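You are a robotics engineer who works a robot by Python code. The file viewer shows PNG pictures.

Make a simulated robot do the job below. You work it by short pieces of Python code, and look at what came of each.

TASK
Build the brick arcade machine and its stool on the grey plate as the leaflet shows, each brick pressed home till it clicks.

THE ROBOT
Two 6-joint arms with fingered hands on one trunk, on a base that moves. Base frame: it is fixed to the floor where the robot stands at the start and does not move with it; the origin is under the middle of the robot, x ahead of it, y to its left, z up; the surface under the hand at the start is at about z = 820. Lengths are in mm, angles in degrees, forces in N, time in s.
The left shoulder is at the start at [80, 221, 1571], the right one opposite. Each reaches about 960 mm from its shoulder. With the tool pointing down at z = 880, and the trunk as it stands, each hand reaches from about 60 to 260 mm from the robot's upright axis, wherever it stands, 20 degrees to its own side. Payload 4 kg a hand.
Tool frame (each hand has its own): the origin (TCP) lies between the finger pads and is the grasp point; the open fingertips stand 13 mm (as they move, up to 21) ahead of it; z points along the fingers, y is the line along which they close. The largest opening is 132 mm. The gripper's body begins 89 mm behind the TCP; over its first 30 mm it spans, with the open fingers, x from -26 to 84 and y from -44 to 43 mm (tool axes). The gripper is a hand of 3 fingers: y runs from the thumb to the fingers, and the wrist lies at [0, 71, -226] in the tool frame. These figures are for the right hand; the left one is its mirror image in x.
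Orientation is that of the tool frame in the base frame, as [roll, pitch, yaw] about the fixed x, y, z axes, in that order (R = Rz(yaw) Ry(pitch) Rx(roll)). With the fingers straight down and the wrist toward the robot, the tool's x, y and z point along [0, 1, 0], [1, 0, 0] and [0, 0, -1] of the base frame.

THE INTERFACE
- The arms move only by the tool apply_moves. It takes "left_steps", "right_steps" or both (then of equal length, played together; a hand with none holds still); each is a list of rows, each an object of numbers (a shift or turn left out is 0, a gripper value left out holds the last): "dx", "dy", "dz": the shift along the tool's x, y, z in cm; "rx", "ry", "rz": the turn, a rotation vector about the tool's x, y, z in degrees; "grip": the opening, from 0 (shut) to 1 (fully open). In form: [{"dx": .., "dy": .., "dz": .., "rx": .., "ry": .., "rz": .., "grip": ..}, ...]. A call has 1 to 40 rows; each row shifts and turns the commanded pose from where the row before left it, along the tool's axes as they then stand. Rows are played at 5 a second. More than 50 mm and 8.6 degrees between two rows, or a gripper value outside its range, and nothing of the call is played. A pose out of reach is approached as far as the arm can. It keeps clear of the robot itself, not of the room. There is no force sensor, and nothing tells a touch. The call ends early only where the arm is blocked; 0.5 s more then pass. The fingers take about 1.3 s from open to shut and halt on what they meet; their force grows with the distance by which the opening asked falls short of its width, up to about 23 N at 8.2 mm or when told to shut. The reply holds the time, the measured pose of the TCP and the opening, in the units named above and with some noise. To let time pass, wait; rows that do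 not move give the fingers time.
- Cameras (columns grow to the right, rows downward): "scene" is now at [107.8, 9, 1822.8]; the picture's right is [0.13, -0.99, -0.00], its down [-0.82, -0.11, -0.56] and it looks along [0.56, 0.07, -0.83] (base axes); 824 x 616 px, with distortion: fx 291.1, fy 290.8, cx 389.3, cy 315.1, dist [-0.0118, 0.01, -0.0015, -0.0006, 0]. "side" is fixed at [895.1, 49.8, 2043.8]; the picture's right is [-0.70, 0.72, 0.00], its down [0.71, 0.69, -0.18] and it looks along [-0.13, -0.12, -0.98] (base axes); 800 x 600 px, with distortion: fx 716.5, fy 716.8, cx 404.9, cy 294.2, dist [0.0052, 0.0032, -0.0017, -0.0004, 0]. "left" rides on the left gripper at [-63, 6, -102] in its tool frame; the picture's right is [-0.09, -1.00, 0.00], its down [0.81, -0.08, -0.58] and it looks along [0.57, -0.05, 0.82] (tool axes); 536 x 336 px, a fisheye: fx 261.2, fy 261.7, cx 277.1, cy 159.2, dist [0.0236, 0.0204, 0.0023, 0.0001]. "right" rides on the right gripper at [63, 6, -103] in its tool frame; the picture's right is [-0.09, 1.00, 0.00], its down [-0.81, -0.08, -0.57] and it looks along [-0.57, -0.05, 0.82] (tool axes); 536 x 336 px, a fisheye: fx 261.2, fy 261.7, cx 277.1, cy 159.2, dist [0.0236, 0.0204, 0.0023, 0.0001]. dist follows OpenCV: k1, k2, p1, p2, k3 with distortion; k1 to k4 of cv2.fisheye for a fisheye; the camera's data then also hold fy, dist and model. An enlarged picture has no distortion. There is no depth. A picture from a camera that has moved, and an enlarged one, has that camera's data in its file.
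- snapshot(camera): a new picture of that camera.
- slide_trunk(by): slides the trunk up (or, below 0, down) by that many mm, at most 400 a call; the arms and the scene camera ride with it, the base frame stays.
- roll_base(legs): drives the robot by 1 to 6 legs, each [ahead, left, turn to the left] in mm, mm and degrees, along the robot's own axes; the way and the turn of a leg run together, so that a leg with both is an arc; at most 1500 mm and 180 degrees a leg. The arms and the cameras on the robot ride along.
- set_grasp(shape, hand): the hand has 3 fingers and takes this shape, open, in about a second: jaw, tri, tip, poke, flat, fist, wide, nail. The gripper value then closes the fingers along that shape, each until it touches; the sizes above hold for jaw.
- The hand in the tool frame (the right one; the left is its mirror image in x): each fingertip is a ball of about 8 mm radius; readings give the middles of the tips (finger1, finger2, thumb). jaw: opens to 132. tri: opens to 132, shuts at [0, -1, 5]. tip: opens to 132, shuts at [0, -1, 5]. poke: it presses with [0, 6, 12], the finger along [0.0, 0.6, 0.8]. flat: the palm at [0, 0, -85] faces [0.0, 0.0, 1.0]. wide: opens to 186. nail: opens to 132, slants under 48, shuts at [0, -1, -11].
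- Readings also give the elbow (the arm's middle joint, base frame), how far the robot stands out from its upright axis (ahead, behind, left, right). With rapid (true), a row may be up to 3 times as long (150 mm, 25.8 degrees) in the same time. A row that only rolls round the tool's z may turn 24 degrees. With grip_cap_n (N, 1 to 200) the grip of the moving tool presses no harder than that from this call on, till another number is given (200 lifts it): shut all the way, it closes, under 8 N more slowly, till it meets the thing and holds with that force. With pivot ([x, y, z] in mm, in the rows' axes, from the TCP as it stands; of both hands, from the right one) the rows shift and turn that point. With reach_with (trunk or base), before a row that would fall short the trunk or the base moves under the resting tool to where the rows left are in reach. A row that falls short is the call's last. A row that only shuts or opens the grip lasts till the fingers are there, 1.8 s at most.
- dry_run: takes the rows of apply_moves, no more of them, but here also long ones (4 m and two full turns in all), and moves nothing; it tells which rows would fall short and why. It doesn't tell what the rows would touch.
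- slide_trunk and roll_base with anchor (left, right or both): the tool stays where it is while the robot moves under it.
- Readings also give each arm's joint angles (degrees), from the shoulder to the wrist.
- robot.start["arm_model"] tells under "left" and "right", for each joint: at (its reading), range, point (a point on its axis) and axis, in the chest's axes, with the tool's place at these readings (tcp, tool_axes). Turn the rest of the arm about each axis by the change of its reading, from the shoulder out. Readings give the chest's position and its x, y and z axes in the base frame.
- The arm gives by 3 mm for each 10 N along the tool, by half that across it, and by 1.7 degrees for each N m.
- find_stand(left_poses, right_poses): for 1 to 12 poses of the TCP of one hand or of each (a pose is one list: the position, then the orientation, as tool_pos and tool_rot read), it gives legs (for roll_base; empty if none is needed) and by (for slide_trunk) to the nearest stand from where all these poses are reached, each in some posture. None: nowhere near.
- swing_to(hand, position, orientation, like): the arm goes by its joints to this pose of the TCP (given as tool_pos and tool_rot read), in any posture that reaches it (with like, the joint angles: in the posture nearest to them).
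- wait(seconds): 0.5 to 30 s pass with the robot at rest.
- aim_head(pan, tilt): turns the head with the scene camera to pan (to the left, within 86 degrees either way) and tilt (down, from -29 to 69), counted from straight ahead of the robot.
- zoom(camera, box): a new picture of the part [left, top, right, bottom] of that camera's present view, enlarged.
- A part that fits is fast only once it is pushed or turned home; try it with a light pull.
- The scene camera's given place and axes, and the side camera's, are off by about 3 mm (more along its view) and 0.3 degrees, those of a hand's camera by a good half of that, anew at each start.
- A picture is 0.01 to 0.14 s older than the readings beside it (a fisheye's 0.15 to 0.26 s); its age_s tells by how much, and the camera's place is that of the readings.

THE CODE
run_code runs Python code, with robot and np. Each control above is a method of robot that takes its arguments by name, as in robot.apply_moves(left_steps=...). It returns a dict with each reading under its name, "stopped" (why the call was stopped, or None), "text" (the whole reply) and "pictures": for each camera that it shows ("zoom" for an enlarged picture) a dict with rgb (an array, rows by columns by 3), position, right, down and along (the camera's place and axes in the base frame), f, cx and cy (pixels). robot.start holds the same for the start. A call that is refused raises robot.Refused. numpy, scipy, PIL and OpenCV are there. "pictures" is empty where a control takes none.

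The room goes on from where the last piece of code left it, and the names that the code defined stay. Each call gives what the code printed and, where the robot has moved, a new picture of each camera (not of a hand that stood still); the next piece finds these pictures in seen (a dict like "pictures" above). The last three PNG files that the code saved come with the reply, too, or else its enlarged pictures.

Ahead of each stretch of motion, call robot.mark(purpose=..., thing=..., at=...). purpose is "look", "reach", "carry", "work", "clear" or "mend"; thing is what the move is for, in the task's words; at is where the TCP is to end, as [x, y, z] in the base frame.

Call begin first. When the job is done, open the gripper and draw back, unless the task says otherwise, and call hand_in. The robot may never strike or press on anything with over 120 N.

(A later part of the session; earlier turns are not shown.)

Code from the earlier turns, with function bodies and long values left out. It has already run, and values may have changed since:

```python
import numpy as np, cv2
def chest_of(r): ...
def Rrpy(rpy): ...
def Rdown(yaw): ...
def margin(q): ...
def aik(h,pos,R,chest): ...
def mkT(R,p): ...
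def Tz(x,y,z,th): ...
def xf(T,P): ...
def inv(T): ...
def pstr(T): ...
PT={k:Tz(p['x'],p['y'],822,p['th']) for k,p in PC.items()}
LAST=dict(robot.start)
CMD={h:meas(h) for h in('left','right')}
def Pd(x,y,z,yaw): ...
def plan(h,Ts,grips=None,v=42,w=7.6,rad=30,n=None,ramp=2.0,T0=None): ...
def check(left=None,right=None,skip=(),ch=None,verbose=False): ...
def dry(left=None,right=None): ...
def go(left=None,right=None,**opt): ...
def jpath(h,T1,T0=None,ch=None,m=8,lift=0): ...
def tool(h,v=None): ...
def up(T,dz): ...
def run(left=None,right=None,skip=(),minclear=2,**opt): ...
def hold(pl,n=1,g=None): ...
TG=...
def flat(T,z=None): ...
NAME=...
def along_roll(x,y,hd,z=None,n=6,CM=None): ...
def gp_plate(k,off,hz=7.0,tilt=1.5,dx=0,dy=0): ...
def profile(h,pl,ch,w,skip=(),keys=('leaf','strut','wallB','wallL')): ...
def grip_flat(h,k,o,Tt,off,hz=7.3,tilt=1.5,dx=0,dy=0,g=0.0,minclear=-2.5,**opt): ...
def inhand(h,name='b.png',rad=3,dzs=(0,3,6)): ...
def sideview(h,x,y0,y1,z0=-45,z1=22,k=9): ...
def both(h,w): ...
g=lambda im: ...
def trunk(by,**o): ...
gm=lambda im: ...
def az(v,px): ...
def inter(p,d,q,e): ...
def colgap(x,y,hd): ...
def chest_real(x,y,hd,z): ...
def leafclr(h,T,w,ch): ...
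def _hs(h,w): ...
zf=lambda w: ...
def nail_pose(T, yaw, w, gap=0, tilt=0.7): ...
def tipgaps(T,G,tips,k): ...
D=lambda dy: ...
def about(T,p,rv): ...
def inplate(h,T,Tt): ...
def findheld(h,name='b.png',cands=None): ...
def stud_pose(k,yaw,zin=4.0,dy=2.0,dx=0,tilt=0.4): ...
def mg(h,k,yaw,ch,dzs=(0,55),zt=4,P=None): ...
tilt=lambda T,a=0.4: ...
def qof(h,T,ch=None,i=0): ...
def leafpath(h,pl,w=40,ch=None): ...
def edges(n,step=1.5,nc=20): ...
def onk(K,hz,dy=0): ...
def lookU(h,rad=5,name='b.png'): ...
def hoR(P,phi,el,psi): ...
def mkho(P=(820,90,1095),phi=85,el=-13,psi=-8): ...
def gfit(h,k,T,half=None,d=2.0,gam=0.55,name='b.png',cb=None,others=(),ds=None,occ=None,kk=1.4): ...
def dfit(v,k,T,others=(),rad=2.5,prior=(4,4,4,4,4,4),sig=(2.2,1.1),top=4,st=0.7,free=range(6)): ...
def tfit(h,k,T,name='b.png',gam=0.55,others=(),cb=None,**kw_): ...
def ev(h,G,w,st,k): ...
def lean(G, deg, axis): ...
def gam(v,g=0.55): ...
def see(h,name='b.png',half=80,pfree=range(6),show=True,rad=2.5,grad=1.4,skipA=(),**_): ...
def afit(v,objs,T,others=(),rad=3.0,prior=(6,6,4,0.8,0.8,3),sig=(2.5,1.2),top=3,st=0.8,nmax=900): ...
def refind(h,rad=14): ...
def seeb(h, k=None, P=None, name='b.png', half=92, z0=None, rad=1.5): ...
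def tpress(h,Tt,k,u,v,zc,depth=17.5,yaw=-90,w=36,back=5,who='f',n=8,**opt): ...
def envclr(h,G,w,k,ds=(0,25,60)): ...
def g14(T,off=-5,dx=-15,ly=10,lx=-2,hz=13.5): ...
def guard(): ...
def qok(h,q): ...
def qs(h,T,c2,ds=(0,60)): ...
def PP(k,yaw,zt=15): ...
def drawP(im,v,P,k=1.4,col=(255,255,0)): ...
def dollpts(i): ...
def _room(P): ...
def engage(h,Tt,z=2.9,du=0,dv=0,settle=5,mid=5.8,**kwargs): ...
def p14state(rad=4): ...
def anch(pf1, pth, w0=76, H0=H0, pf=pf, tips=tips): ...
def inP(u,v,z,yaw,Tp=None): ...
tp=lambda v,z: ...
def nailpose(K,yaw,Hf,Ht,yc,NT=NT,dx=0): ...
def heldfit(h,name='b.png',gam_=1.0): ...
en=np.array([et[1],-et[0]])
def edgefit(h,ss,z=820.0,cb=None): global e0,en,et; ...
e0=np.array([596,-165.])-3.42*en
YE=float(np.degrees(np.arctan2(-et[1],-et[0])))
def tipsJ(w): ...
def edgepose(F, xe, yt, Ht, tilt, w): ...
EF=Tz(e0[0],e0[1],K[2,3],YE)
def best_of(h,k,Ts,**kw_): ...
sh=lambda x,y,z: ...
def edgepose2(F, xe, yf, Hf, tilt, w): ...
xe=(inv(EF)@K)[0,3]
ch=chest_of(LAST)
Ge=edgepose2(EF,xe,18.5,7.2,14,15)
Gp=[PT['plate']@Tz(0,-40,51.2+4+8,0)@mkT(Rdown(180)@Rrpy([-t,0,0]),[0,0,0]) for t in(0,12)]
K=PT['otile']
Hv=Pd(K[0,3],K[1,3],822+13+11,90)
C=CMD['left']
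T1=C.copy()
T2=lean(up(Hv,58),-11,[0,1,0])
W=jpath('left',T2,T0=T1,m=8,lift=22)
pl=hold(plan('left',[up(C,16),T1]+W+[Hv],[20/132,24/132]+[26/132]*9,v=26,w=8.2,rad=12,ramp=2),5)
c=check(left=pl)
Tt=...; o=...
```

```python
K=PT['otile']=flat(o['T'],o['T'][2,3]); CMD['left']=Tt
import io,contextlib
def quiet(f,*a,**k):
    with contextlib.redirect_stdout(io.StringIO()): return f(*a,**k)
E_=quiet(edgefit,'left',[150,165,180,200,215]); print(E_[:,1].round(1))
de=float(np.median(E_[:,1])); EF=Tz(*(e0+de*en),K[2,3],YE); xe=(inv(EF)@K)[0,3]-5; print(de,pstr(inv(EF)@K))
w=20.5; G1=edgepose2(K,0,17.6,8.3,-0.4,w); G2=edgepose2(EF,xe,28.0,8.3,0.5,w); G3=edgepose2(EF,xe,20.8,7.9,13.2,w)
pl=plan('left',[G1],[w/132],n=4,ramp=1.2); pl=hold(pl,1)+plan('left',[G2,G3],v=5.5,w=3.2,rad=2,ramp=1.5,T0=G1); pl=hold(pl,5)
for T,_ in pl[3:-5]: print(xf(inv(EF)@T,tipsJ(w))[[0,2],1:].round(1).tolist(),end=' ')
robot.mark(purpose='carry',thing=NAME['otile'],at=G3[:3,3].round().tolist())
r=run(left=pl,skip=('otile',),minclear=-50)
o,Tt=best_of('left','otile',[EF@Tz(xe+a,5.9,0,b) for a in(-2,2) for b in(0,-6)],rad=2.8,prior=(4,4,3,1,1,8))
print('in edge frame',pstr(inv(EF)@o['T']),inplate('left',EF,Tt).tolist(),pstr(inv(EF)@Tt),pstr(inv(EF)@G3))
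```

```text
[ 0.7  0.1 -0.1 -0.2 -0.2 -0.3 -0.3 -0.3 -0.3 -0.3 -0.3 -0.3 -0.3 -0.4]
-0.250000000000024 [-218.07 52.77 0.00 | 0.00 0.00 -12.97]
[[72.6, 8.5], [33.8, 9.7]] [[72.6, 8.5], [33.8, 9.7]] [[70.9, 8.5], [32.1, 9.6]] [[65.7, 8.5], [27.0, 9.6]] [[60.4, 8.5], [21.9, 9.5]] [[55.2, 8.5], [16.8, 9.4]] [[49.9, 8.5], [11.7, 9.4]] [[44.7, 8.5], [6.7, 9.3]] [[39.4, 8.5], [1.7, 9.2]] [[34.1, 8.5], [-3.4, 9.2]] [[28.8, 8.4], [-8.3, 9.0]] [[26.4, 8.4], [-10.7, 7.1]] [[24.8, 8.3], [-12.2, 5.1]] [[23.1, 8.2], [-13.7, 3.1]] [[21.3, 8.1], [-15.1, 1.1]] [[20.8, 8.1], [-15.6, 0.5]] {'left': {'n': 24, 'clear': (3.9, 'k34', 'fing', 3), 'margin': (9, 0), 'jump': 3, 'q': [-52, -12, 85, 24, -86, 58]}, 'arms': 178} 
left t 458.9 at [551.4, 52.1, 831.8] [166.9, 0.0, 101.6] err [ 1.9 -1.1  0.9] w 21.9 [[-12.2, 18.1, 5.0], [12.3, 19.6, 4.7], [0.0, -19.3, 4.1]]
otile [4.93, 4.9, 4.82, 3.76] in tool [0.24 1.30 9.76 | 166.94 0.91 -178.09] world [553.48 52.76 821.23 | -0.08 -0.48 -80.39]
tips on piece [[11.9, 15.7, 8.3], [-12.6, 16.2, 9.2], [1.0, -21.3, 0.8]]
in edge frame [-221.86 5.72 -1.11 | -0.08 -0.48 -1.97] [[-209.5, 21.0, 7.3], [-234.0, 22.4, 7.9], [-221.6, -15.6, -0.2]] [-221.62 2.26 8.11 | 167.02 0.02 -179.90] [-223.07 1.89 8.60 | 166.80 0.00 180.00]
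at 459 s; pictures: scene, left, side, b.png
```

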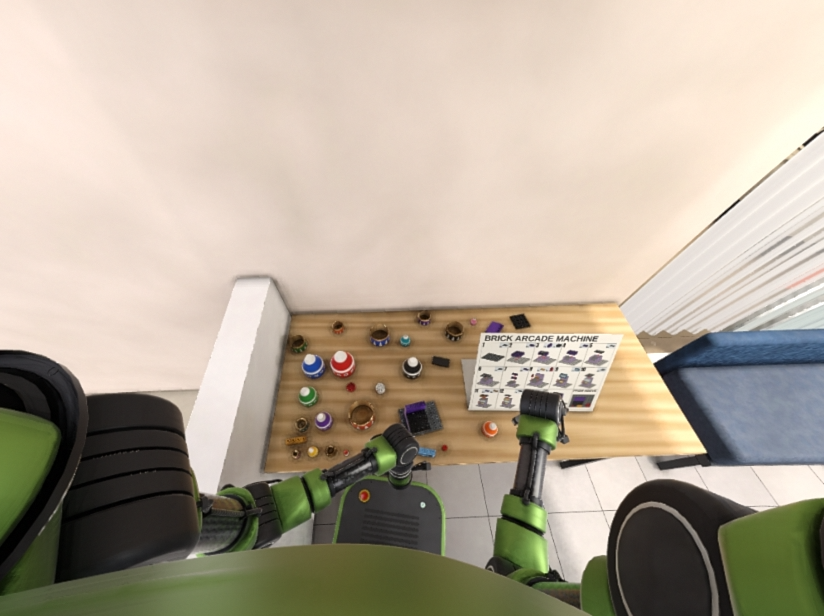

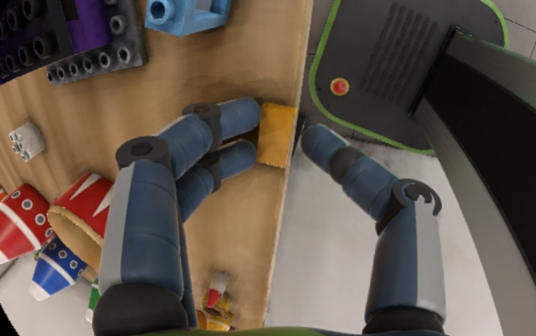

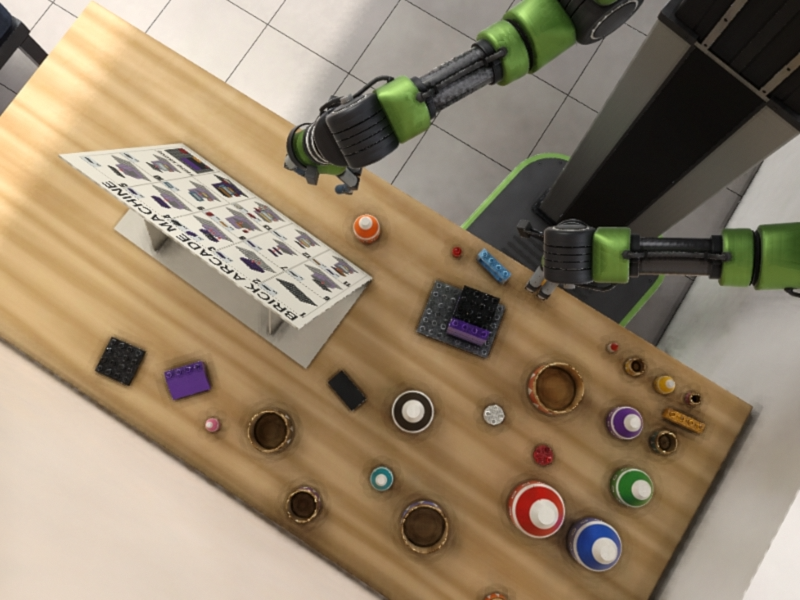

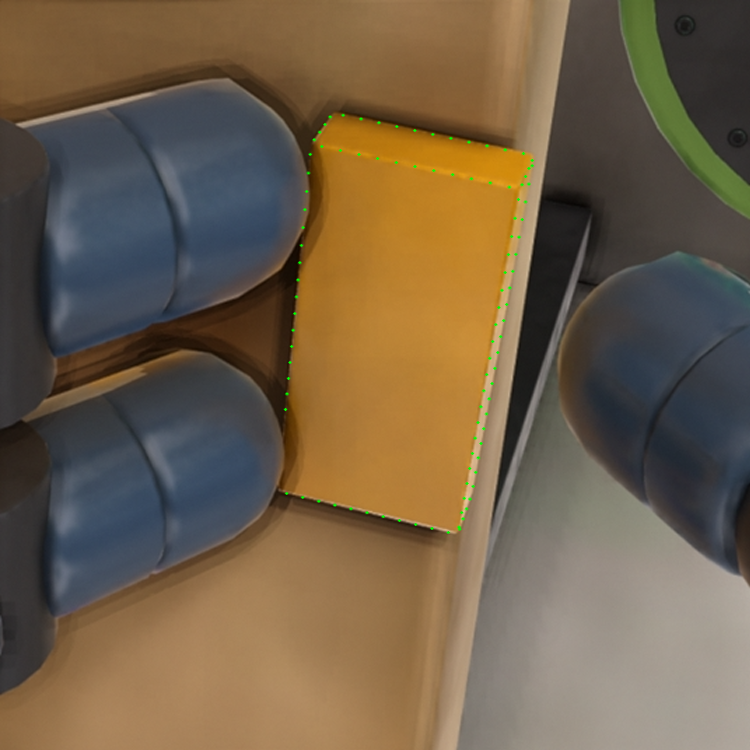

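```python
xe=(inv(EF)@o['T'])[0,3]; C=about(CMD['left'],[0,18.5,5],[-0.8,0,0]); C[:3,3]+=EF[:3,:3]@[0,-0.7,-0.9]
robot.mark(purpose='reach',thing=NAME['otile'],at=C[:3,3].round().tolist())
r=go(left=[(C,None),(C,None),(C,0.0)]+[(C,None)]*5,grip_cap_n=4)
Ts=[about(EF@Tz(xe,2.8,-1.0,0),[0,-2.8,0],[a,0,0]) for a in(0,6,12,17)]
o,Tt=best_of('left','otile',Ts,rad=2.1,prior=(4,4,3,6,2,6)); print('in edge frame',pstr(inv(EF)@o['T']),inplate('left',EF,Tt).tolist(),pstr(inv(EF)@Tt),pstr(inv(EF)@C))
```

```text
left t 461.4 at [550.0, 52.0, 831.2] [165.8, -0.1, 101.7] err [ 1.2 -1.   1.4] w 11.9 [[-12.1, 14.9, 4.6], [12.3, 14.9, 4.7], [-0.8, -14.3, 3.7]]
otile [5.27, 5.1, 4.74, 3.9] in tool [-0.26 -0.75 8.92 | 165.82 0.88 -179.77] world [550.82 53.29 822.72 | -0.03 -0.88 -78.64]
tips on piece [[11.8, 14.2, 7.9], [-12.6, 14.0, 8.1], [0.7, -14.4, 1.7]]
in edge frame [-222.92 3.23 0.39 | -0.03 -0.88 -0.22] [[-211.1, 17.4, 8.4], [-235.5, 17.3, 8.3], [-222.3, -11.2, 2.1]] [-223.18 1.77 9.22 | 165.85 0.08 -179.78] [-223.07 1.18 7.43 | 166.00 0.00 180.00]
at 461 s; pictures: scene, left, side, b.png
```

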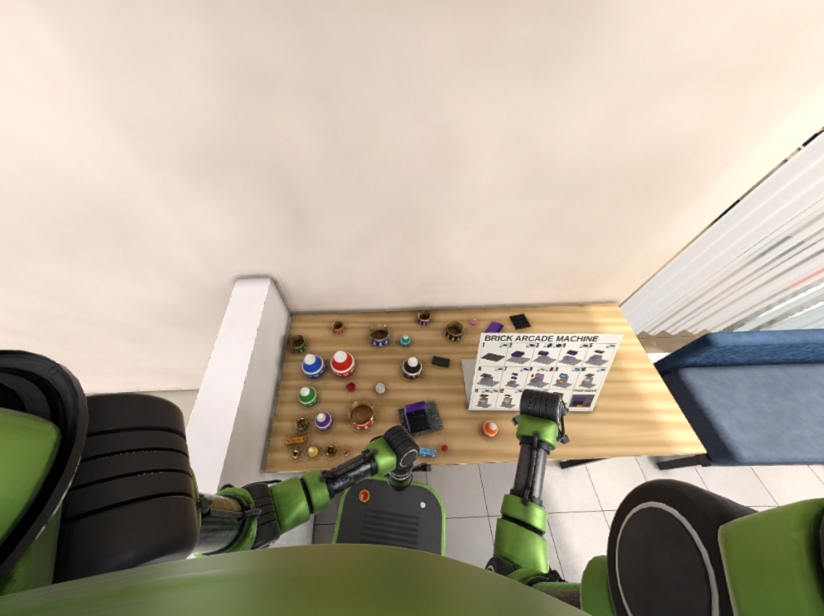

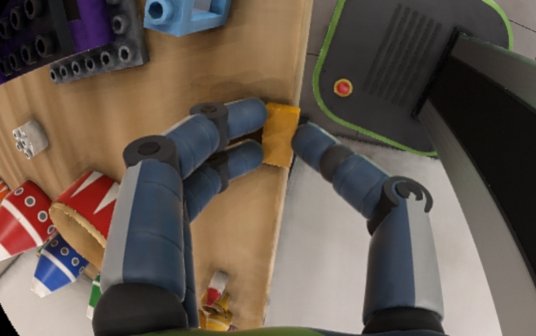

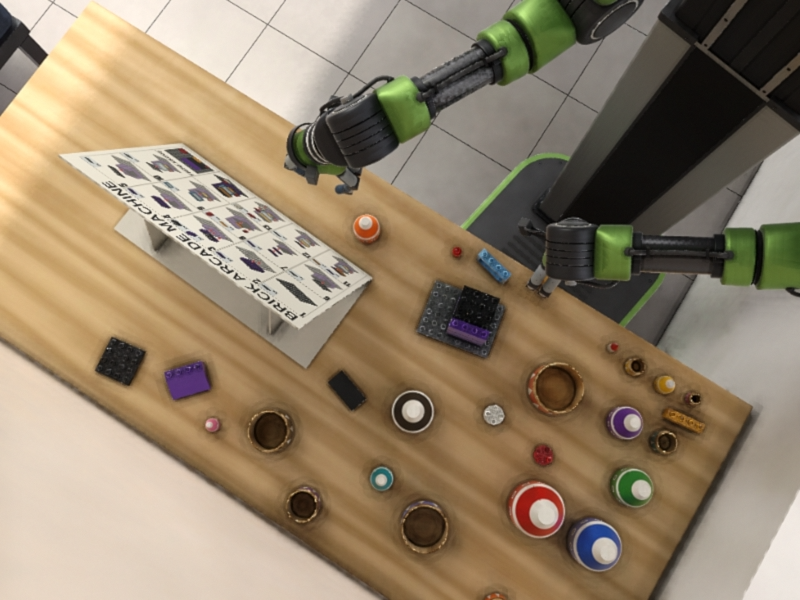

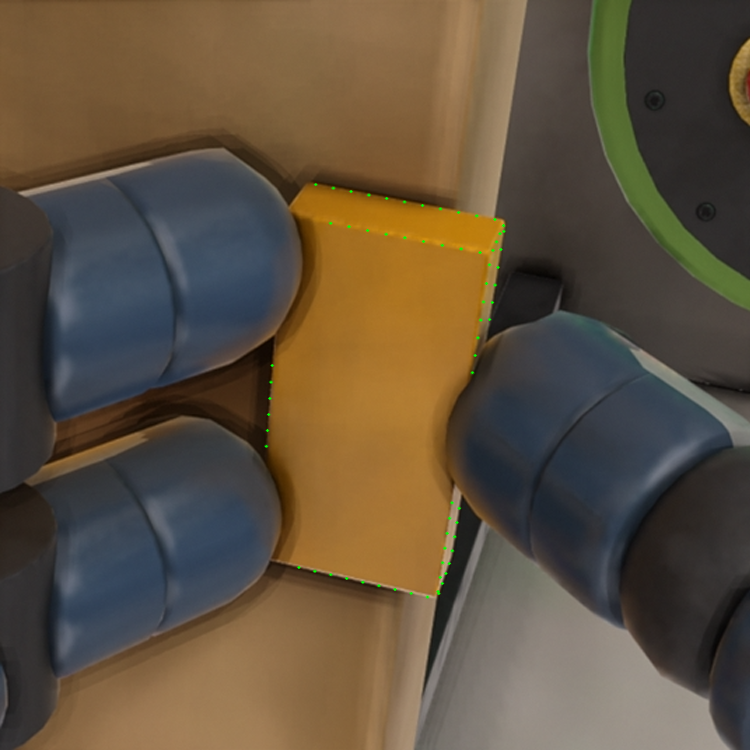

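```python
C=about(CMD['left'],[0,14.9,4.7],[-3.0,0,0]); C[:3,3]+=EF[:3,:3]@[0,-1.9,0.2]
robot.mark(purpose='work',thing=NAME['otile'],at=C[:3,3].round().tolist())
r=go(left=hold(plan('left',[C],n=3,ramp=1),6),grip_cap_n=5)
Ts=[about(EF@Tz(-222.9,1.8,-0.3,0),[0,-1.8,0],[a,0,0]) for a in(0,6,12,17)]
o,Tt=best_of('left','otile',Ts,rad=2.1,prior=(4,4,3,6,2,6)); print('in edge frame',pstr(inv(EF)@o['T']),inplate('left',EF,Tt).tolist(),pstr(inv(EF)@Tt),pstr(inv(EF)@C))
```

```text
left t 463.3 at [548.8, 52.0, 829.3] [163.2, 0.1, 101.7] err [ 1.9 -0.6  0.1] w 13.0 [[-12.1, 14.9, 4.6], [12.3, 14.9, 4.7], [-0.8, -14.3, 3.7]]
otile [4.94, 4.47, 4.36, 3.77] in tool [-0.43 -0.45 8.37 | 163.26 0.76 -179.61] world [550.09 51.49 821.79 | -0.04 -0.67 -78.84]
tips on piece [[11.6, 13.7, 7.9], [-12.8, 13.5, 8.1], [0.5, -14.6, 0.5]]
in edge frame [-221.30 2.14 -0.54 | -0.04 -0.67 -0.42] [[-209.7, 15.8, 7.5], [-234.1, 15.7, 7.4], [-220.9, -12.5, -0.0]] [-221.73 0.16 7.60 | 163.30 0.05 -179.83] [-223.07 -0.75 6.82 | 163.00 0.00 -180.00]
at 463 s; pictures: scene, side, b.png
```

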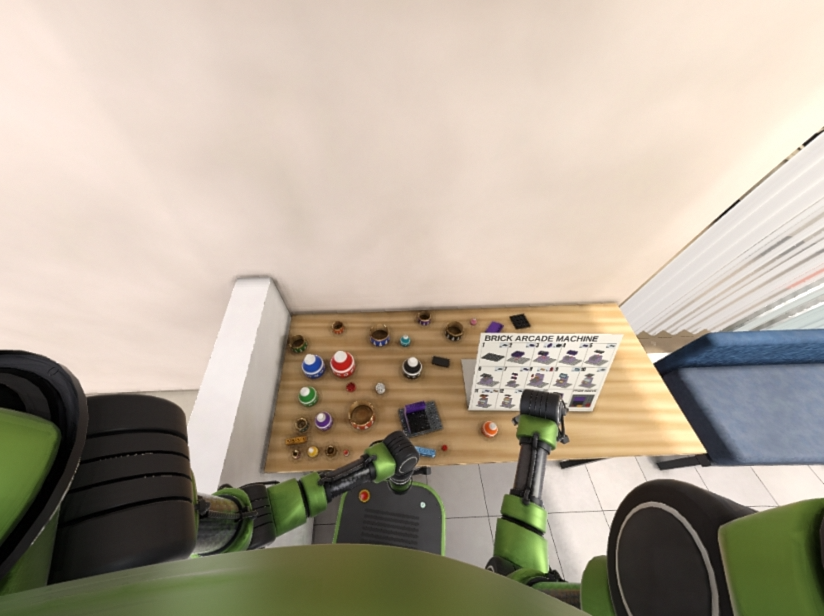

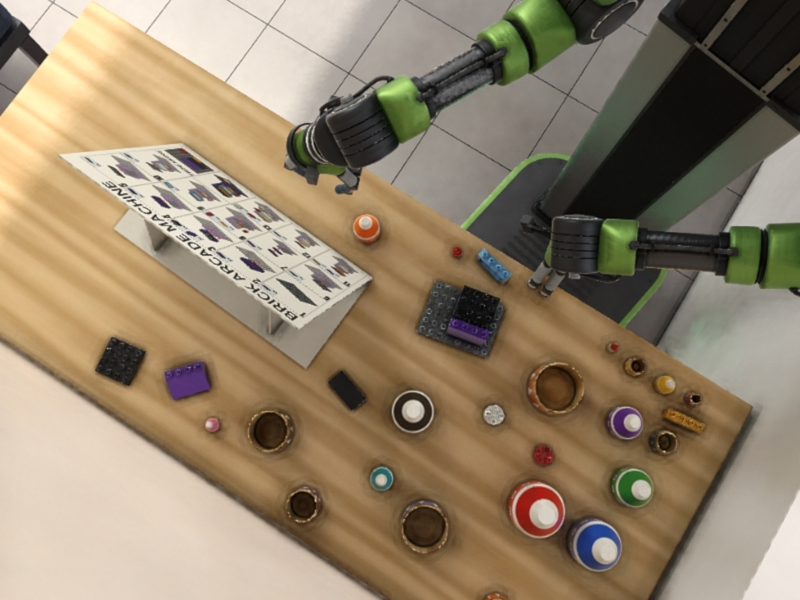

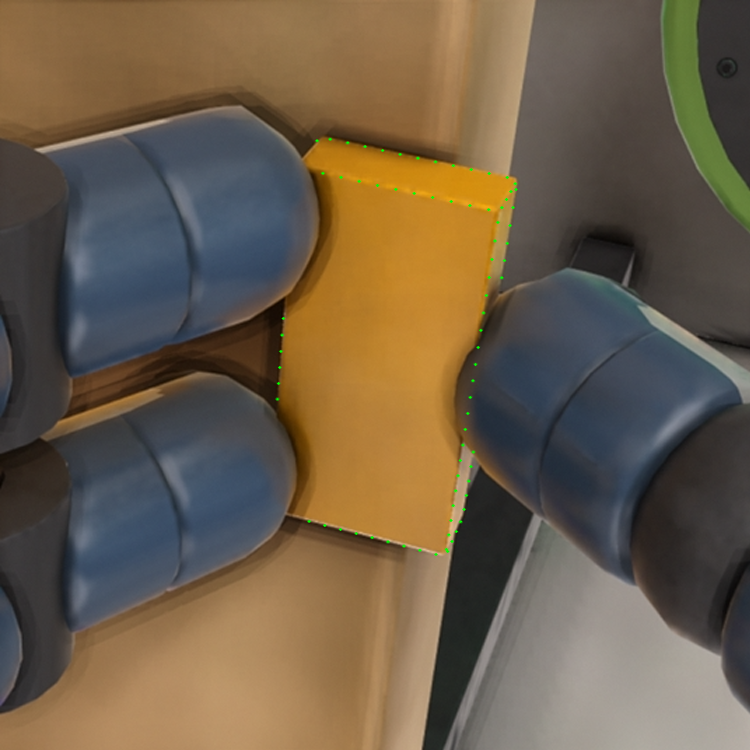

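```python
G_=inv(Tt)@o['T']; C=CMD['left'].copy(); sh=lambda y,z:mkT(C[:3,:3],C[:3,3]+EF[:3,:3]@[0,y,z])
robot.mark(purpose='carry',thing=NAME['otile'],at=xf(PT['plate'],TG['otile'][:3]).round().tolist())
r=go(left=[(sh(1.5,0.8),None),(sh(3,2.5),None),(sh(4.5,5.2),None),(sh(4.5,5.2),None),(sh(4.5,5.2),None),(sh(4.5,5.2),None)])
T_=tool('left')@G_
Ts=[T_,about(T_,[0,7.9,6],[8,0,0]),about(T_,[0,7.9,6],[15,0,0]),about(T_,[0,-7.9,0],[-10,0,0]),EF@Tz(-221.6,6,-0.3,0)]
o,Tt=best_of('left','otile',Ts,rad=2.1,prior=(4,4,3,6,2,6)); print('in edge frame',pstr(inv(EF)@o['T']),inplate('left',EF,Tt).tolist())
```

```text
left t 464.8 at [551.6, 52.0, 834.6] [163.3, 0.1, 101.7] err [ 0.3 -1.6  0.2] w 11.5 [[-12.0, 11.4, 3.6], [12.1, 12.6, 4.4], [0.2, -11.9, 2.5]]
otile [4.29, 3.39, 3.15, 3.03, 2.94] in tool [-0.17 -0.16 10.46 | 144.82 0.27 179.91] world [554.26 53.08 824.25 | -18.42 -0.38 -78.19]
tips on piece [[11.9, 5.5, 12.2], [-12.2, 6.9, 12.4], [-0.3, -14.2, -0.3]]
in edge frame [-222.02 6.55 1.92 | -18.42 -0.38 0.23] [[-210.2, 15.7, 11.8], [-234.3, 17.0, 11.4], [-222.3, -7.0, 6.2]]
at 465 s; pictures: scene, left, side, b.png
```

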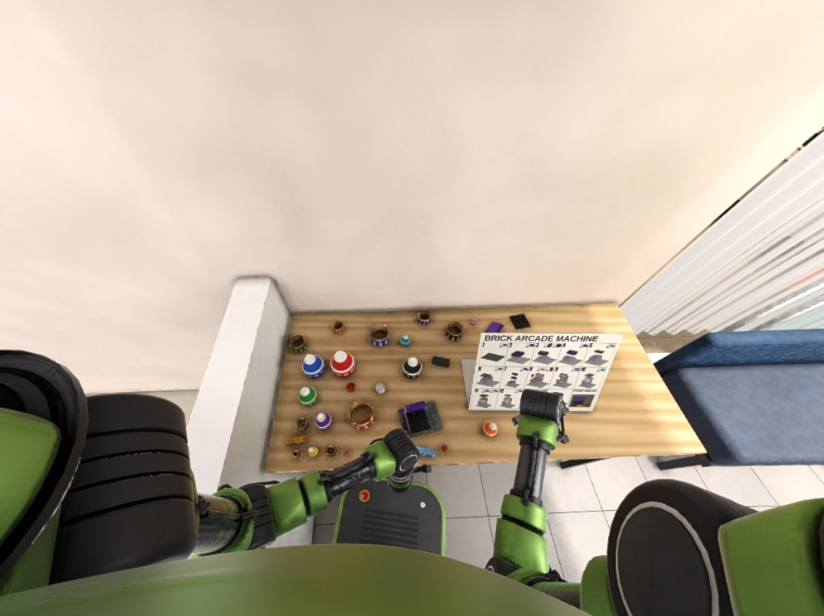

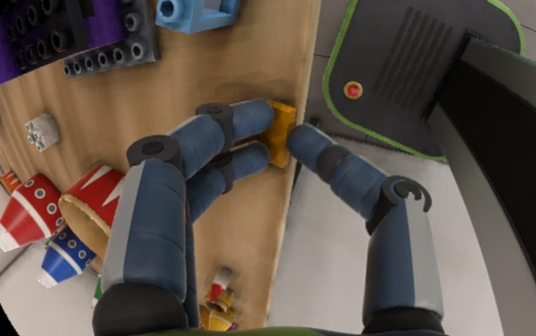

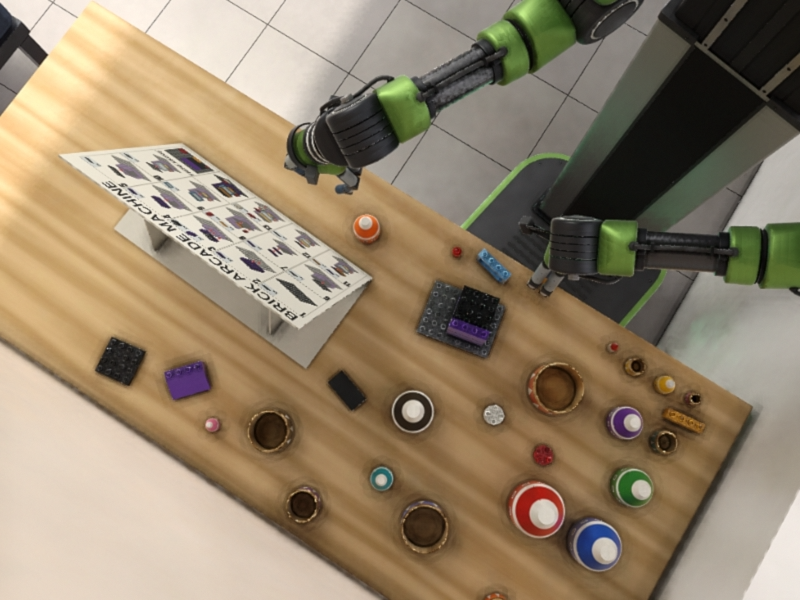

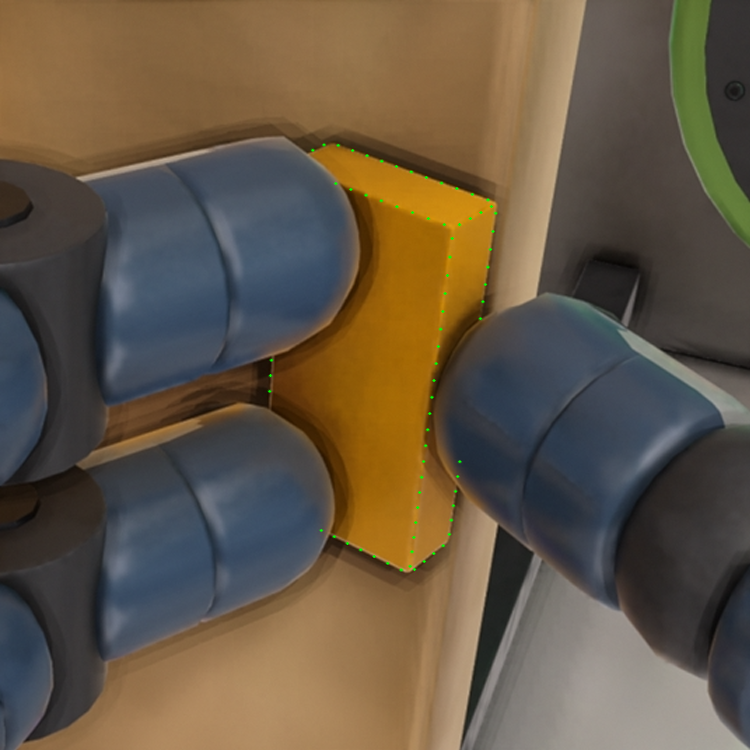

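```python
CMD['left']=Tt; EF=up(EF,-0.4); xe=-221.9
w=18.5; Ga=edgepose2(EF,xe,22.6,8.7,11.5,w); Gb=edgepose2(EF,xe,18.7,8.4,11.0,w)
robot.mark(purpose='mend',thing=NAME['otile'],at=Gb[:3,3].round().tolist())
print(xf(inv(EF)@Tt,tipsJ(w)).round(1).tolist(),xf(inv(EF)@Ga,tipsJ(w)).round(1).tolist(),xf(inv(EF)@Gb,tipsJ(w)).round(1).tolist())
T1=Tt.copy(); T1[:3,3]+=EF[:3,:3]@[0,0.8,-1.0]
pl=[(T1,w/132),(T1,None)]+plan('left',[Ga],n=3,ramp=1,T0=T1)+hold(plan('left',[Gb],n=3,ramp=1,T0=Ga),4)
r=go(left=pl,grip_cap_n=1)
o,Tt=best_of('left','otile',[EF@Tz(xe,3.5,0,b) for b in(0,-4,4)],rad=2.8,prior=(4,4,3,1,1,8))
print('in edge frame',pstr(inv(EF)@o['T']),inplate('left',EF,Tt).tolist(),pstr(inv(EF)@Tt),pstr(inv(EF)@Gb))
```

```text
[[-234.3, 21.5, 12.7], [-210.3, 21.6, 12.8], [-222.1, -12.3, 3.5]] [[-233.9, 22.6, 8.9], [-209.9, 22.6, 8.9], [-221.9, -12.0, 2.8]] [[-233.9, 18.7, 8.6], [-209.9, 18.7, 8.6], [-221.9, -16.0, 2.8]]
left t 467.4 at [550.2, 51.9, 830.9] [168.8, 0.0, 101.3] err [ 1.5  0.1 -1.1] w 19.1 [[-11.4, 16.0, 3.6], [11.9, 15.4, 3.7], [0.5, -15.5, 2.2]]
otile [4.71, 4.69, 4.55] in tool [0.45 -0.73 9.68 | 168.49 0.51 -179.98] world [551.60 54.21 822.24 | -0.35 -0.32 -78.85]
tips on piece [[11.9, 15.2, 9.2], [-11.4, 14.6, 9.2], [0.0, -16.0, 4.4]]
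in edge frame [-223.66 4.17 0.30 | -0.35 -0.32 -0.43] [[-211.7, 19.3, 9.5], [-235.0, 18.9, 9.3], [-223.8, -11.8, 4.8]] [-223.19 3.01 9.94 | 168.84 -0.18 179.69] [-221.90 0.81 10.02 | 169.00 0.00 180.00]
at 467 s; pictures: scene, left, side, b.png
```

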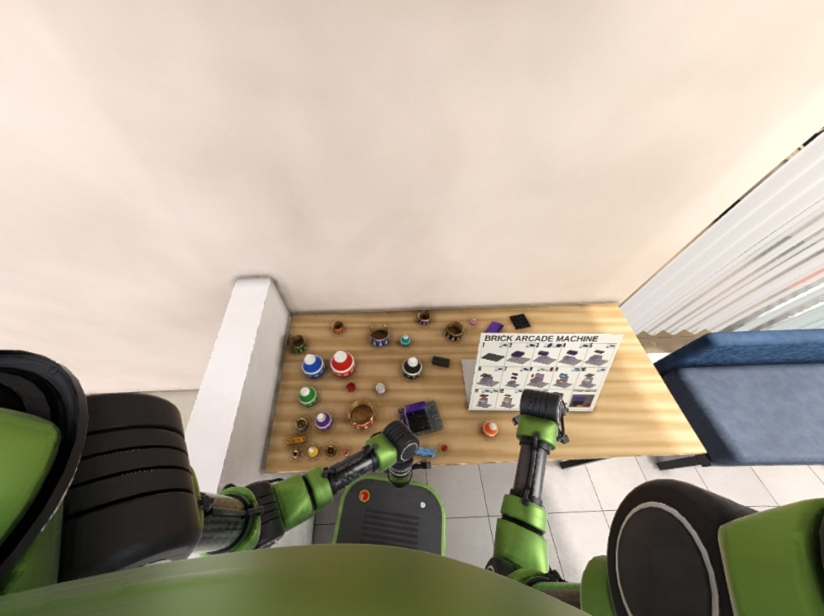

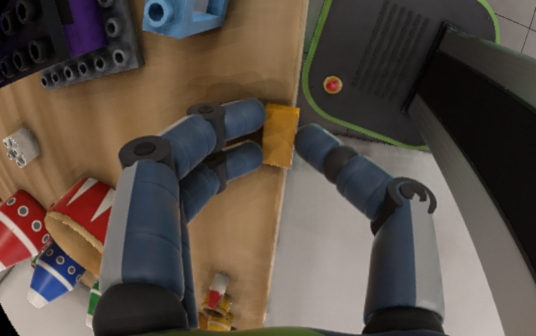

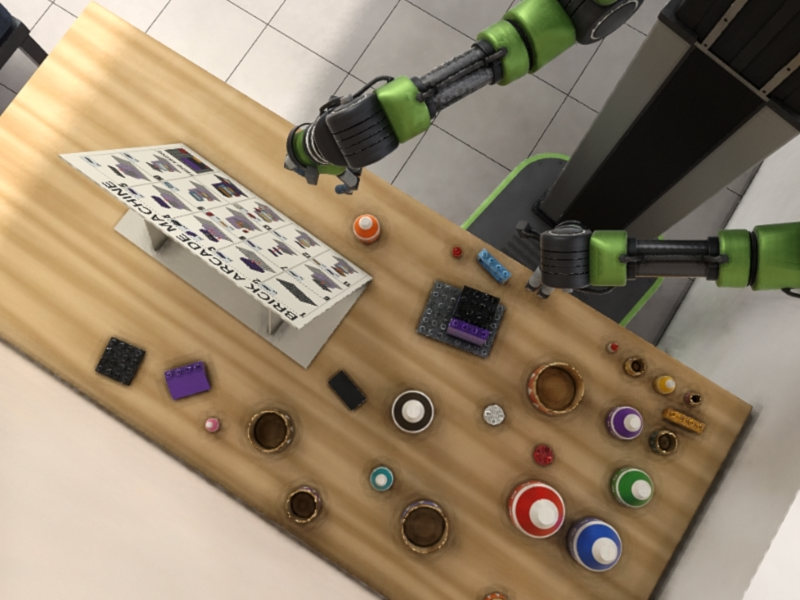

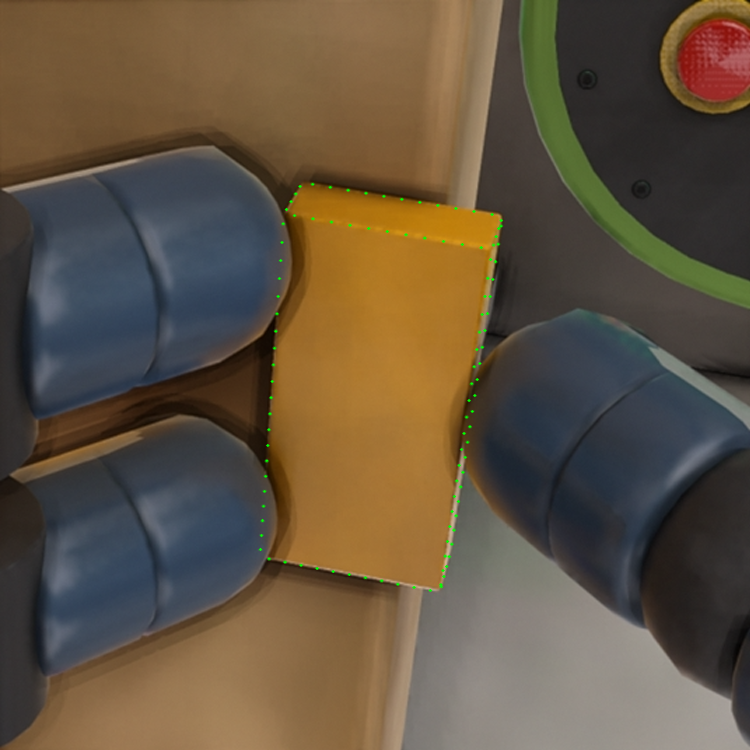

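```python
C=about(CMD['left'],[0,15.7,3.7],[-1.5,0,0]); C[:3,3]+=EF[:3,:3]@[-0.3,-2.2,-1.3]
robot.mark(purpose='work',thing=NAME['otile'],at=C[:3,3].round().tolist())
r=go(left=hold(plan('left',[C],n=3,ramp=1),2)+[(C,0.0),(C,None),(C,None)],grip_cap_n=1)
Ts=[about(EF@Tz(-223.6,1.8,0.1,0),[0,-1.8,0],[a,0,0]) for a in(0,6,12)]
o,Tt=best_of('left','otile',Ts,rad=2.1,prior=(4,4,3,6,2,6)); print('in edge frame',pstr(inv(EF)@o['T']),inplate('left',EF,Tt).tolist(),pstr(inv(EF)@Tt),pstr(inv(EF)@C))
```

```text
left t 469.5 at [549.1, 51.7, 832.5] [167.0, 0.3, 101.5] err [2.7 0.  2.3] w 14.6 [[-12.4, 11.8, 7.3], [12.4, 16.0, 5.0], [-0.1, -17.8, 3.9]]
otile [5.36, 5.15, 4.44] in tool [-0.11 -3.71 9.69 | 168.08 2.05 -177.08] world [548.04 52.40 822.14 | 1.17 -1.59 -81.88]
tips on piece [[11.6, 15.4, 5.3], [-13.3, 17.6, 9.0], [0.9, -15.0, 2.7]]
in edge frame [-222.60 0.32 0.21 | 1.17 -1.59 -3.46] [[-210.3, 14.9, 6.1], [-235.1, 18.5, 9.2], [-222.7, -14.7, 2.7]] [-222.76 1.74 10.48 | 166.91 0.26 179.84] [-222.20 -1.40 8.29 | 167.50 0.00 180.00]
at 469 s; pictures: scene, left, side, b.png
```

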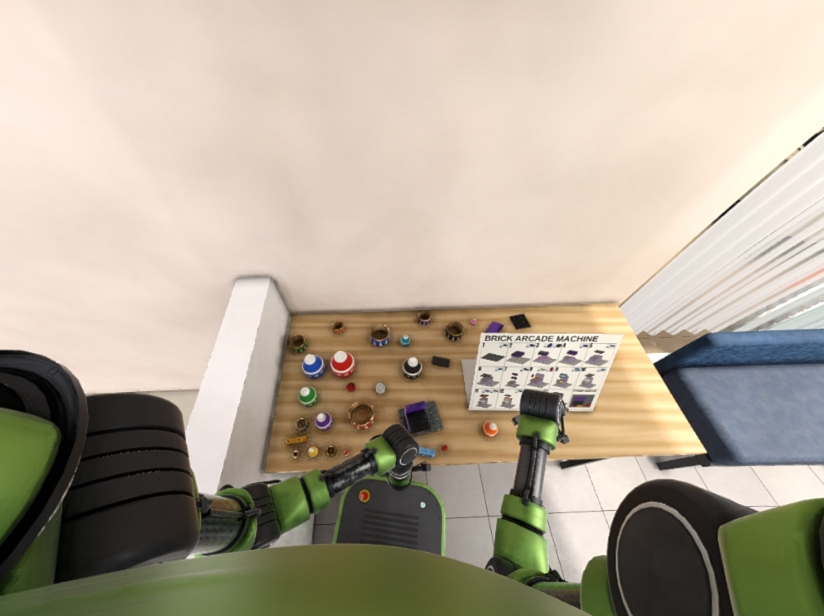

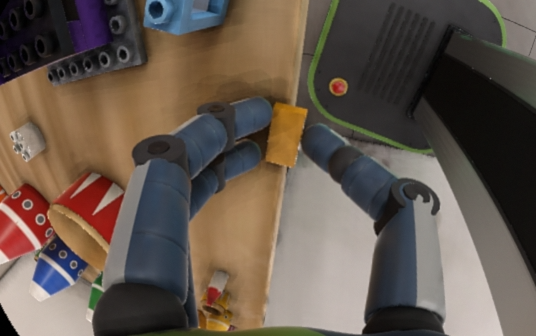

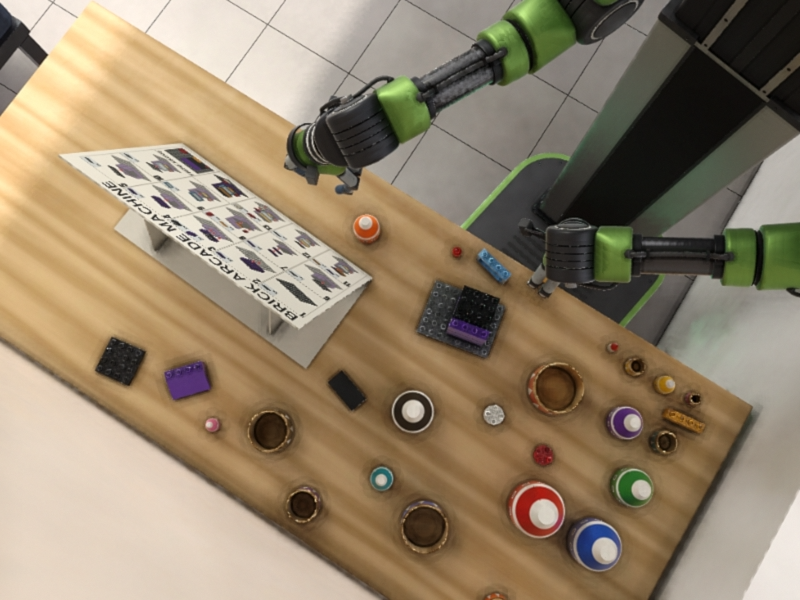

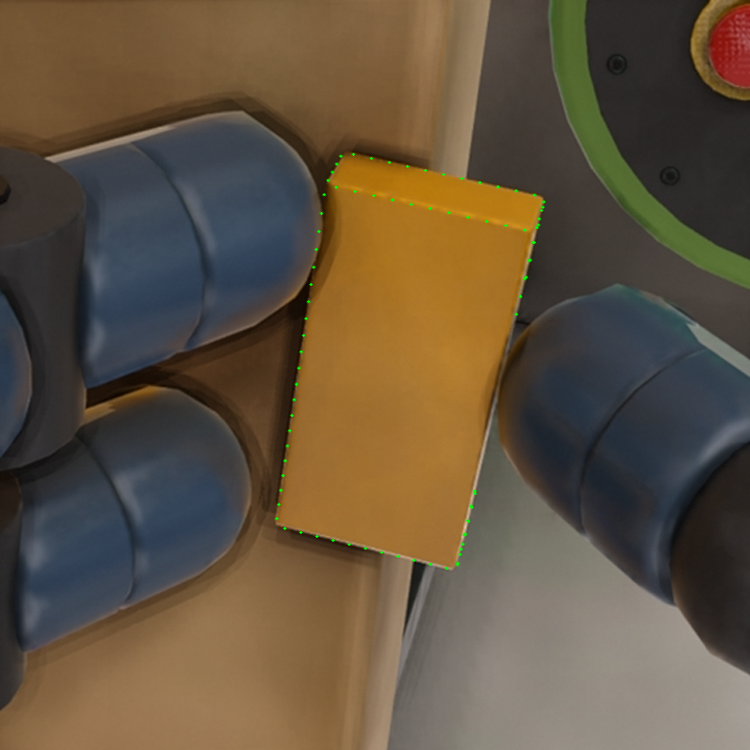

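```python
C=CMD['left'].copy(); sh=lambda y,z:mkT(C[:3,:3],C[:3,3]+EF[:3,:3]@[0,y,z])
robot.mark(purpose='mend',thing=NAME['otile'],at=sh(5.5,1.3)[:3,3].round().tolist())
r=go(left=[(sh(4,0.5),19/132),(sh(5.5,1.2),None)]+[(sh(5.5,1.2),None)]*5,grip_cap_n=200)
o,Tt=best_of('left','otile',[EF@Tz(-222.6,y_,0.2,b) for y_ in(2,4) for b in(0,-4)],rad=2.8,prior=(4,4,3,1,1,8))
print('in edge frame',pstr(inv(EF)@o['T']),inplate('left',EF,Tt).tolist(),pstr(inv(EF)@Tt),pstr(inv(EF)@CMD['left']))
```

```text
left t 471.0 at [553.7, 53.7, 831.3] [167.3, 0.0, 101.3] err [ 1.9  0.9 -0.1] w 20.2 [[-12.1, 16.7, 5.1], [11.7, 17.7, 4.4], [-0.1, -17.8, 3.9]]
otile [5.49, 5.49, 5.47, 5.47] in tool [0.17 -2.26 8.79 | 167.40 2.25 -173.26] world [553.76 53.61 821.98 | -0.02 -0.74 -85.71]
tips on piece [[10.1, 19.1, 7.6], [-13.6, 17.0, 8.8], [2.3, -16.1, 1.3]]
in edge frame [-222.64 6.16 0.04 | -0.02 -0.74 -7.28] [[-210.3, 23.8, 7.8], [-234.1, 24.7, 8.7], [-222.4, -10.1, 1.4]] [-222.47 6.44 9.12 | 167.33 0.02 179.78] [-222.20 4.10 9.49 | 167.50 0.00 180.00]
at 471 s; pictures: scene, left, side, b.png
```

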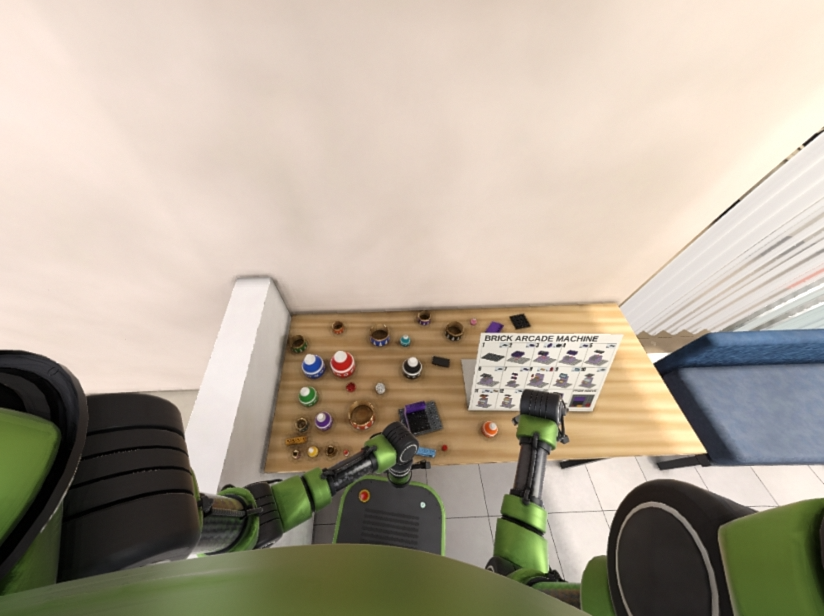

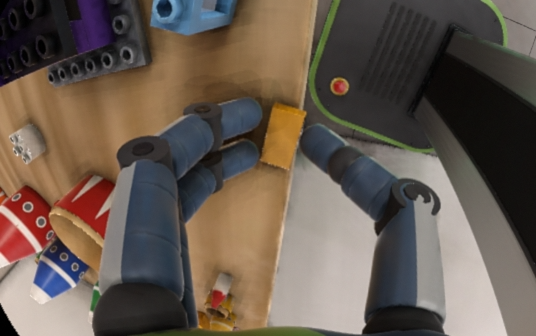

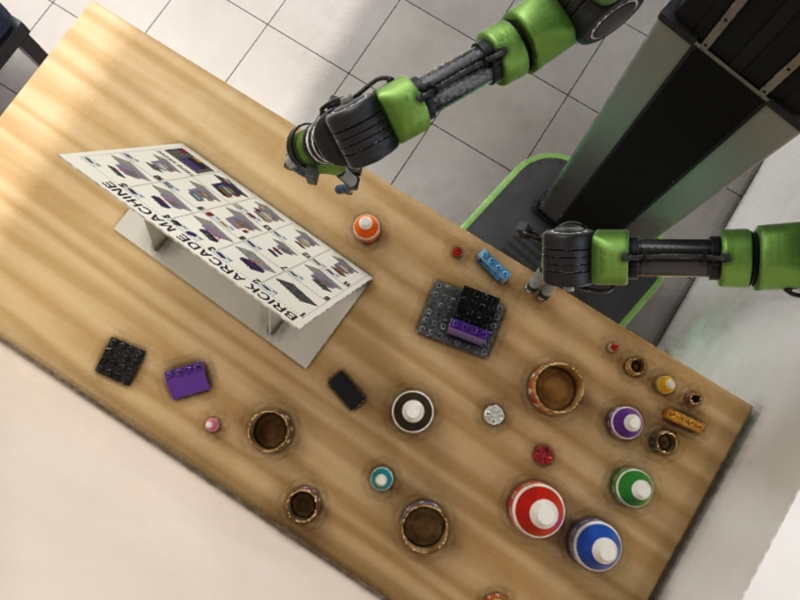

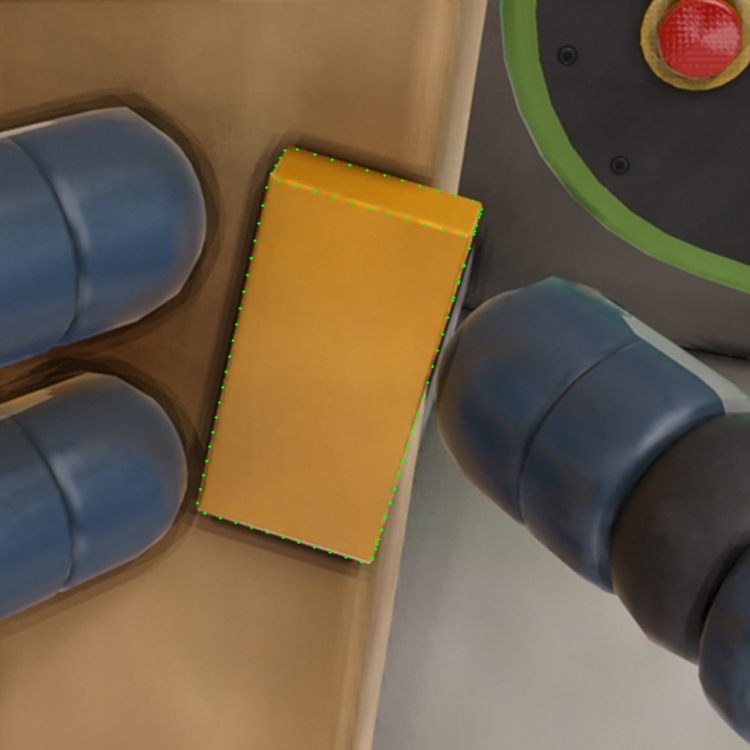

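```python
C=CMD['left'].copy(); C[:3,3]+=EF[:3,:3]@[-0.6,2.25,-0.25]; CMD['left']=C; xe=-222.5
Gb=edgepose2(EF,xe,19.8,8.35,11.0,19); print(xf(inv(EF)@C,tipsJ(19)).round(1).tolist(),xf(inv(EF)@Gb,tipsJ(19)).round(1).tolist(),xf(inv(EF)@Gb,tipsJ(14.3)).round(1).tolist())
robot.mark(purpose='work',thing=NAME['otile'],at=Gb[:3,3].round().tolist())
r=go(left=hold(plan('left',[Gb],n=3,ramp=1),2)+[(Gb,12.5/132),(Gb,None),(Gb,None),(Gb,None)],grip_cap_n=2.5)
Ts=[about(EF@Tz(-222.6,2.2,0.1,b),[0,-2.2,0],[a,0,0]) for a,b in((0,0),(0,-4),(8,0))]
o,Tt=best_of('left','otile',Ts,rad=2.1,prior=(4,4,3,6,2,6)); print('in edge frame',pstr(inv(EF)@o['T']),inplate('left',EF,Tt).tolist(),pstr(inv(EF)@Tt),pstr(inv(EF)@Gb))
```

```text
[[-234.8, 24.5, 8.3], [-210.8, 24.5, 8.3], [-222.8, -10.5, 1.5]] [[-234.5, 19.8, 8.5], [-210.5, 19.8, 8.5], [-222.5, -15.4, 2.6]] [[-234.5, 17.5, 8.1], [-210.5, 17.5, 8.1], [-222.5, -13.0, 3.1]]
left t 473.9 at [548.9, 50.5, 831.1] [168.4, 0.1, 101.4] err [-0.5 -2.1 -0.8] w 14.3 [[-11.8, 14.5, 5.2], [11.8, 14.4, 5.6], [0.6, -15.3, 2.9]]
otile [5.24, 5.16, 4.84] in tool [0.09 -1.26 9.16 | 170.91 1.64 179.93] world [550.17 53.29 822.05 | 2.36 -1.69 -78.95]
tips on piece [[12.0, 15.0, 6.1], [-11.6, 14.9, 6.3], [-0.4, -14.9, 4.0]]
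in edge frame [-223.05 2.59 0.12 | 2.36 -1.69 -0.53] [[-211.1, 17.2, 7.1], [-234.7, 17.3, 6.7], [-223.6, -12.4, 3.5]] [-222.97 2.00 9.34 | 168.56 0.06 179.72] [-222.50 1.67 9.92 | 169.00 0.00 180.00]
at 474 s; pictures: scene, left, side, b.png
```

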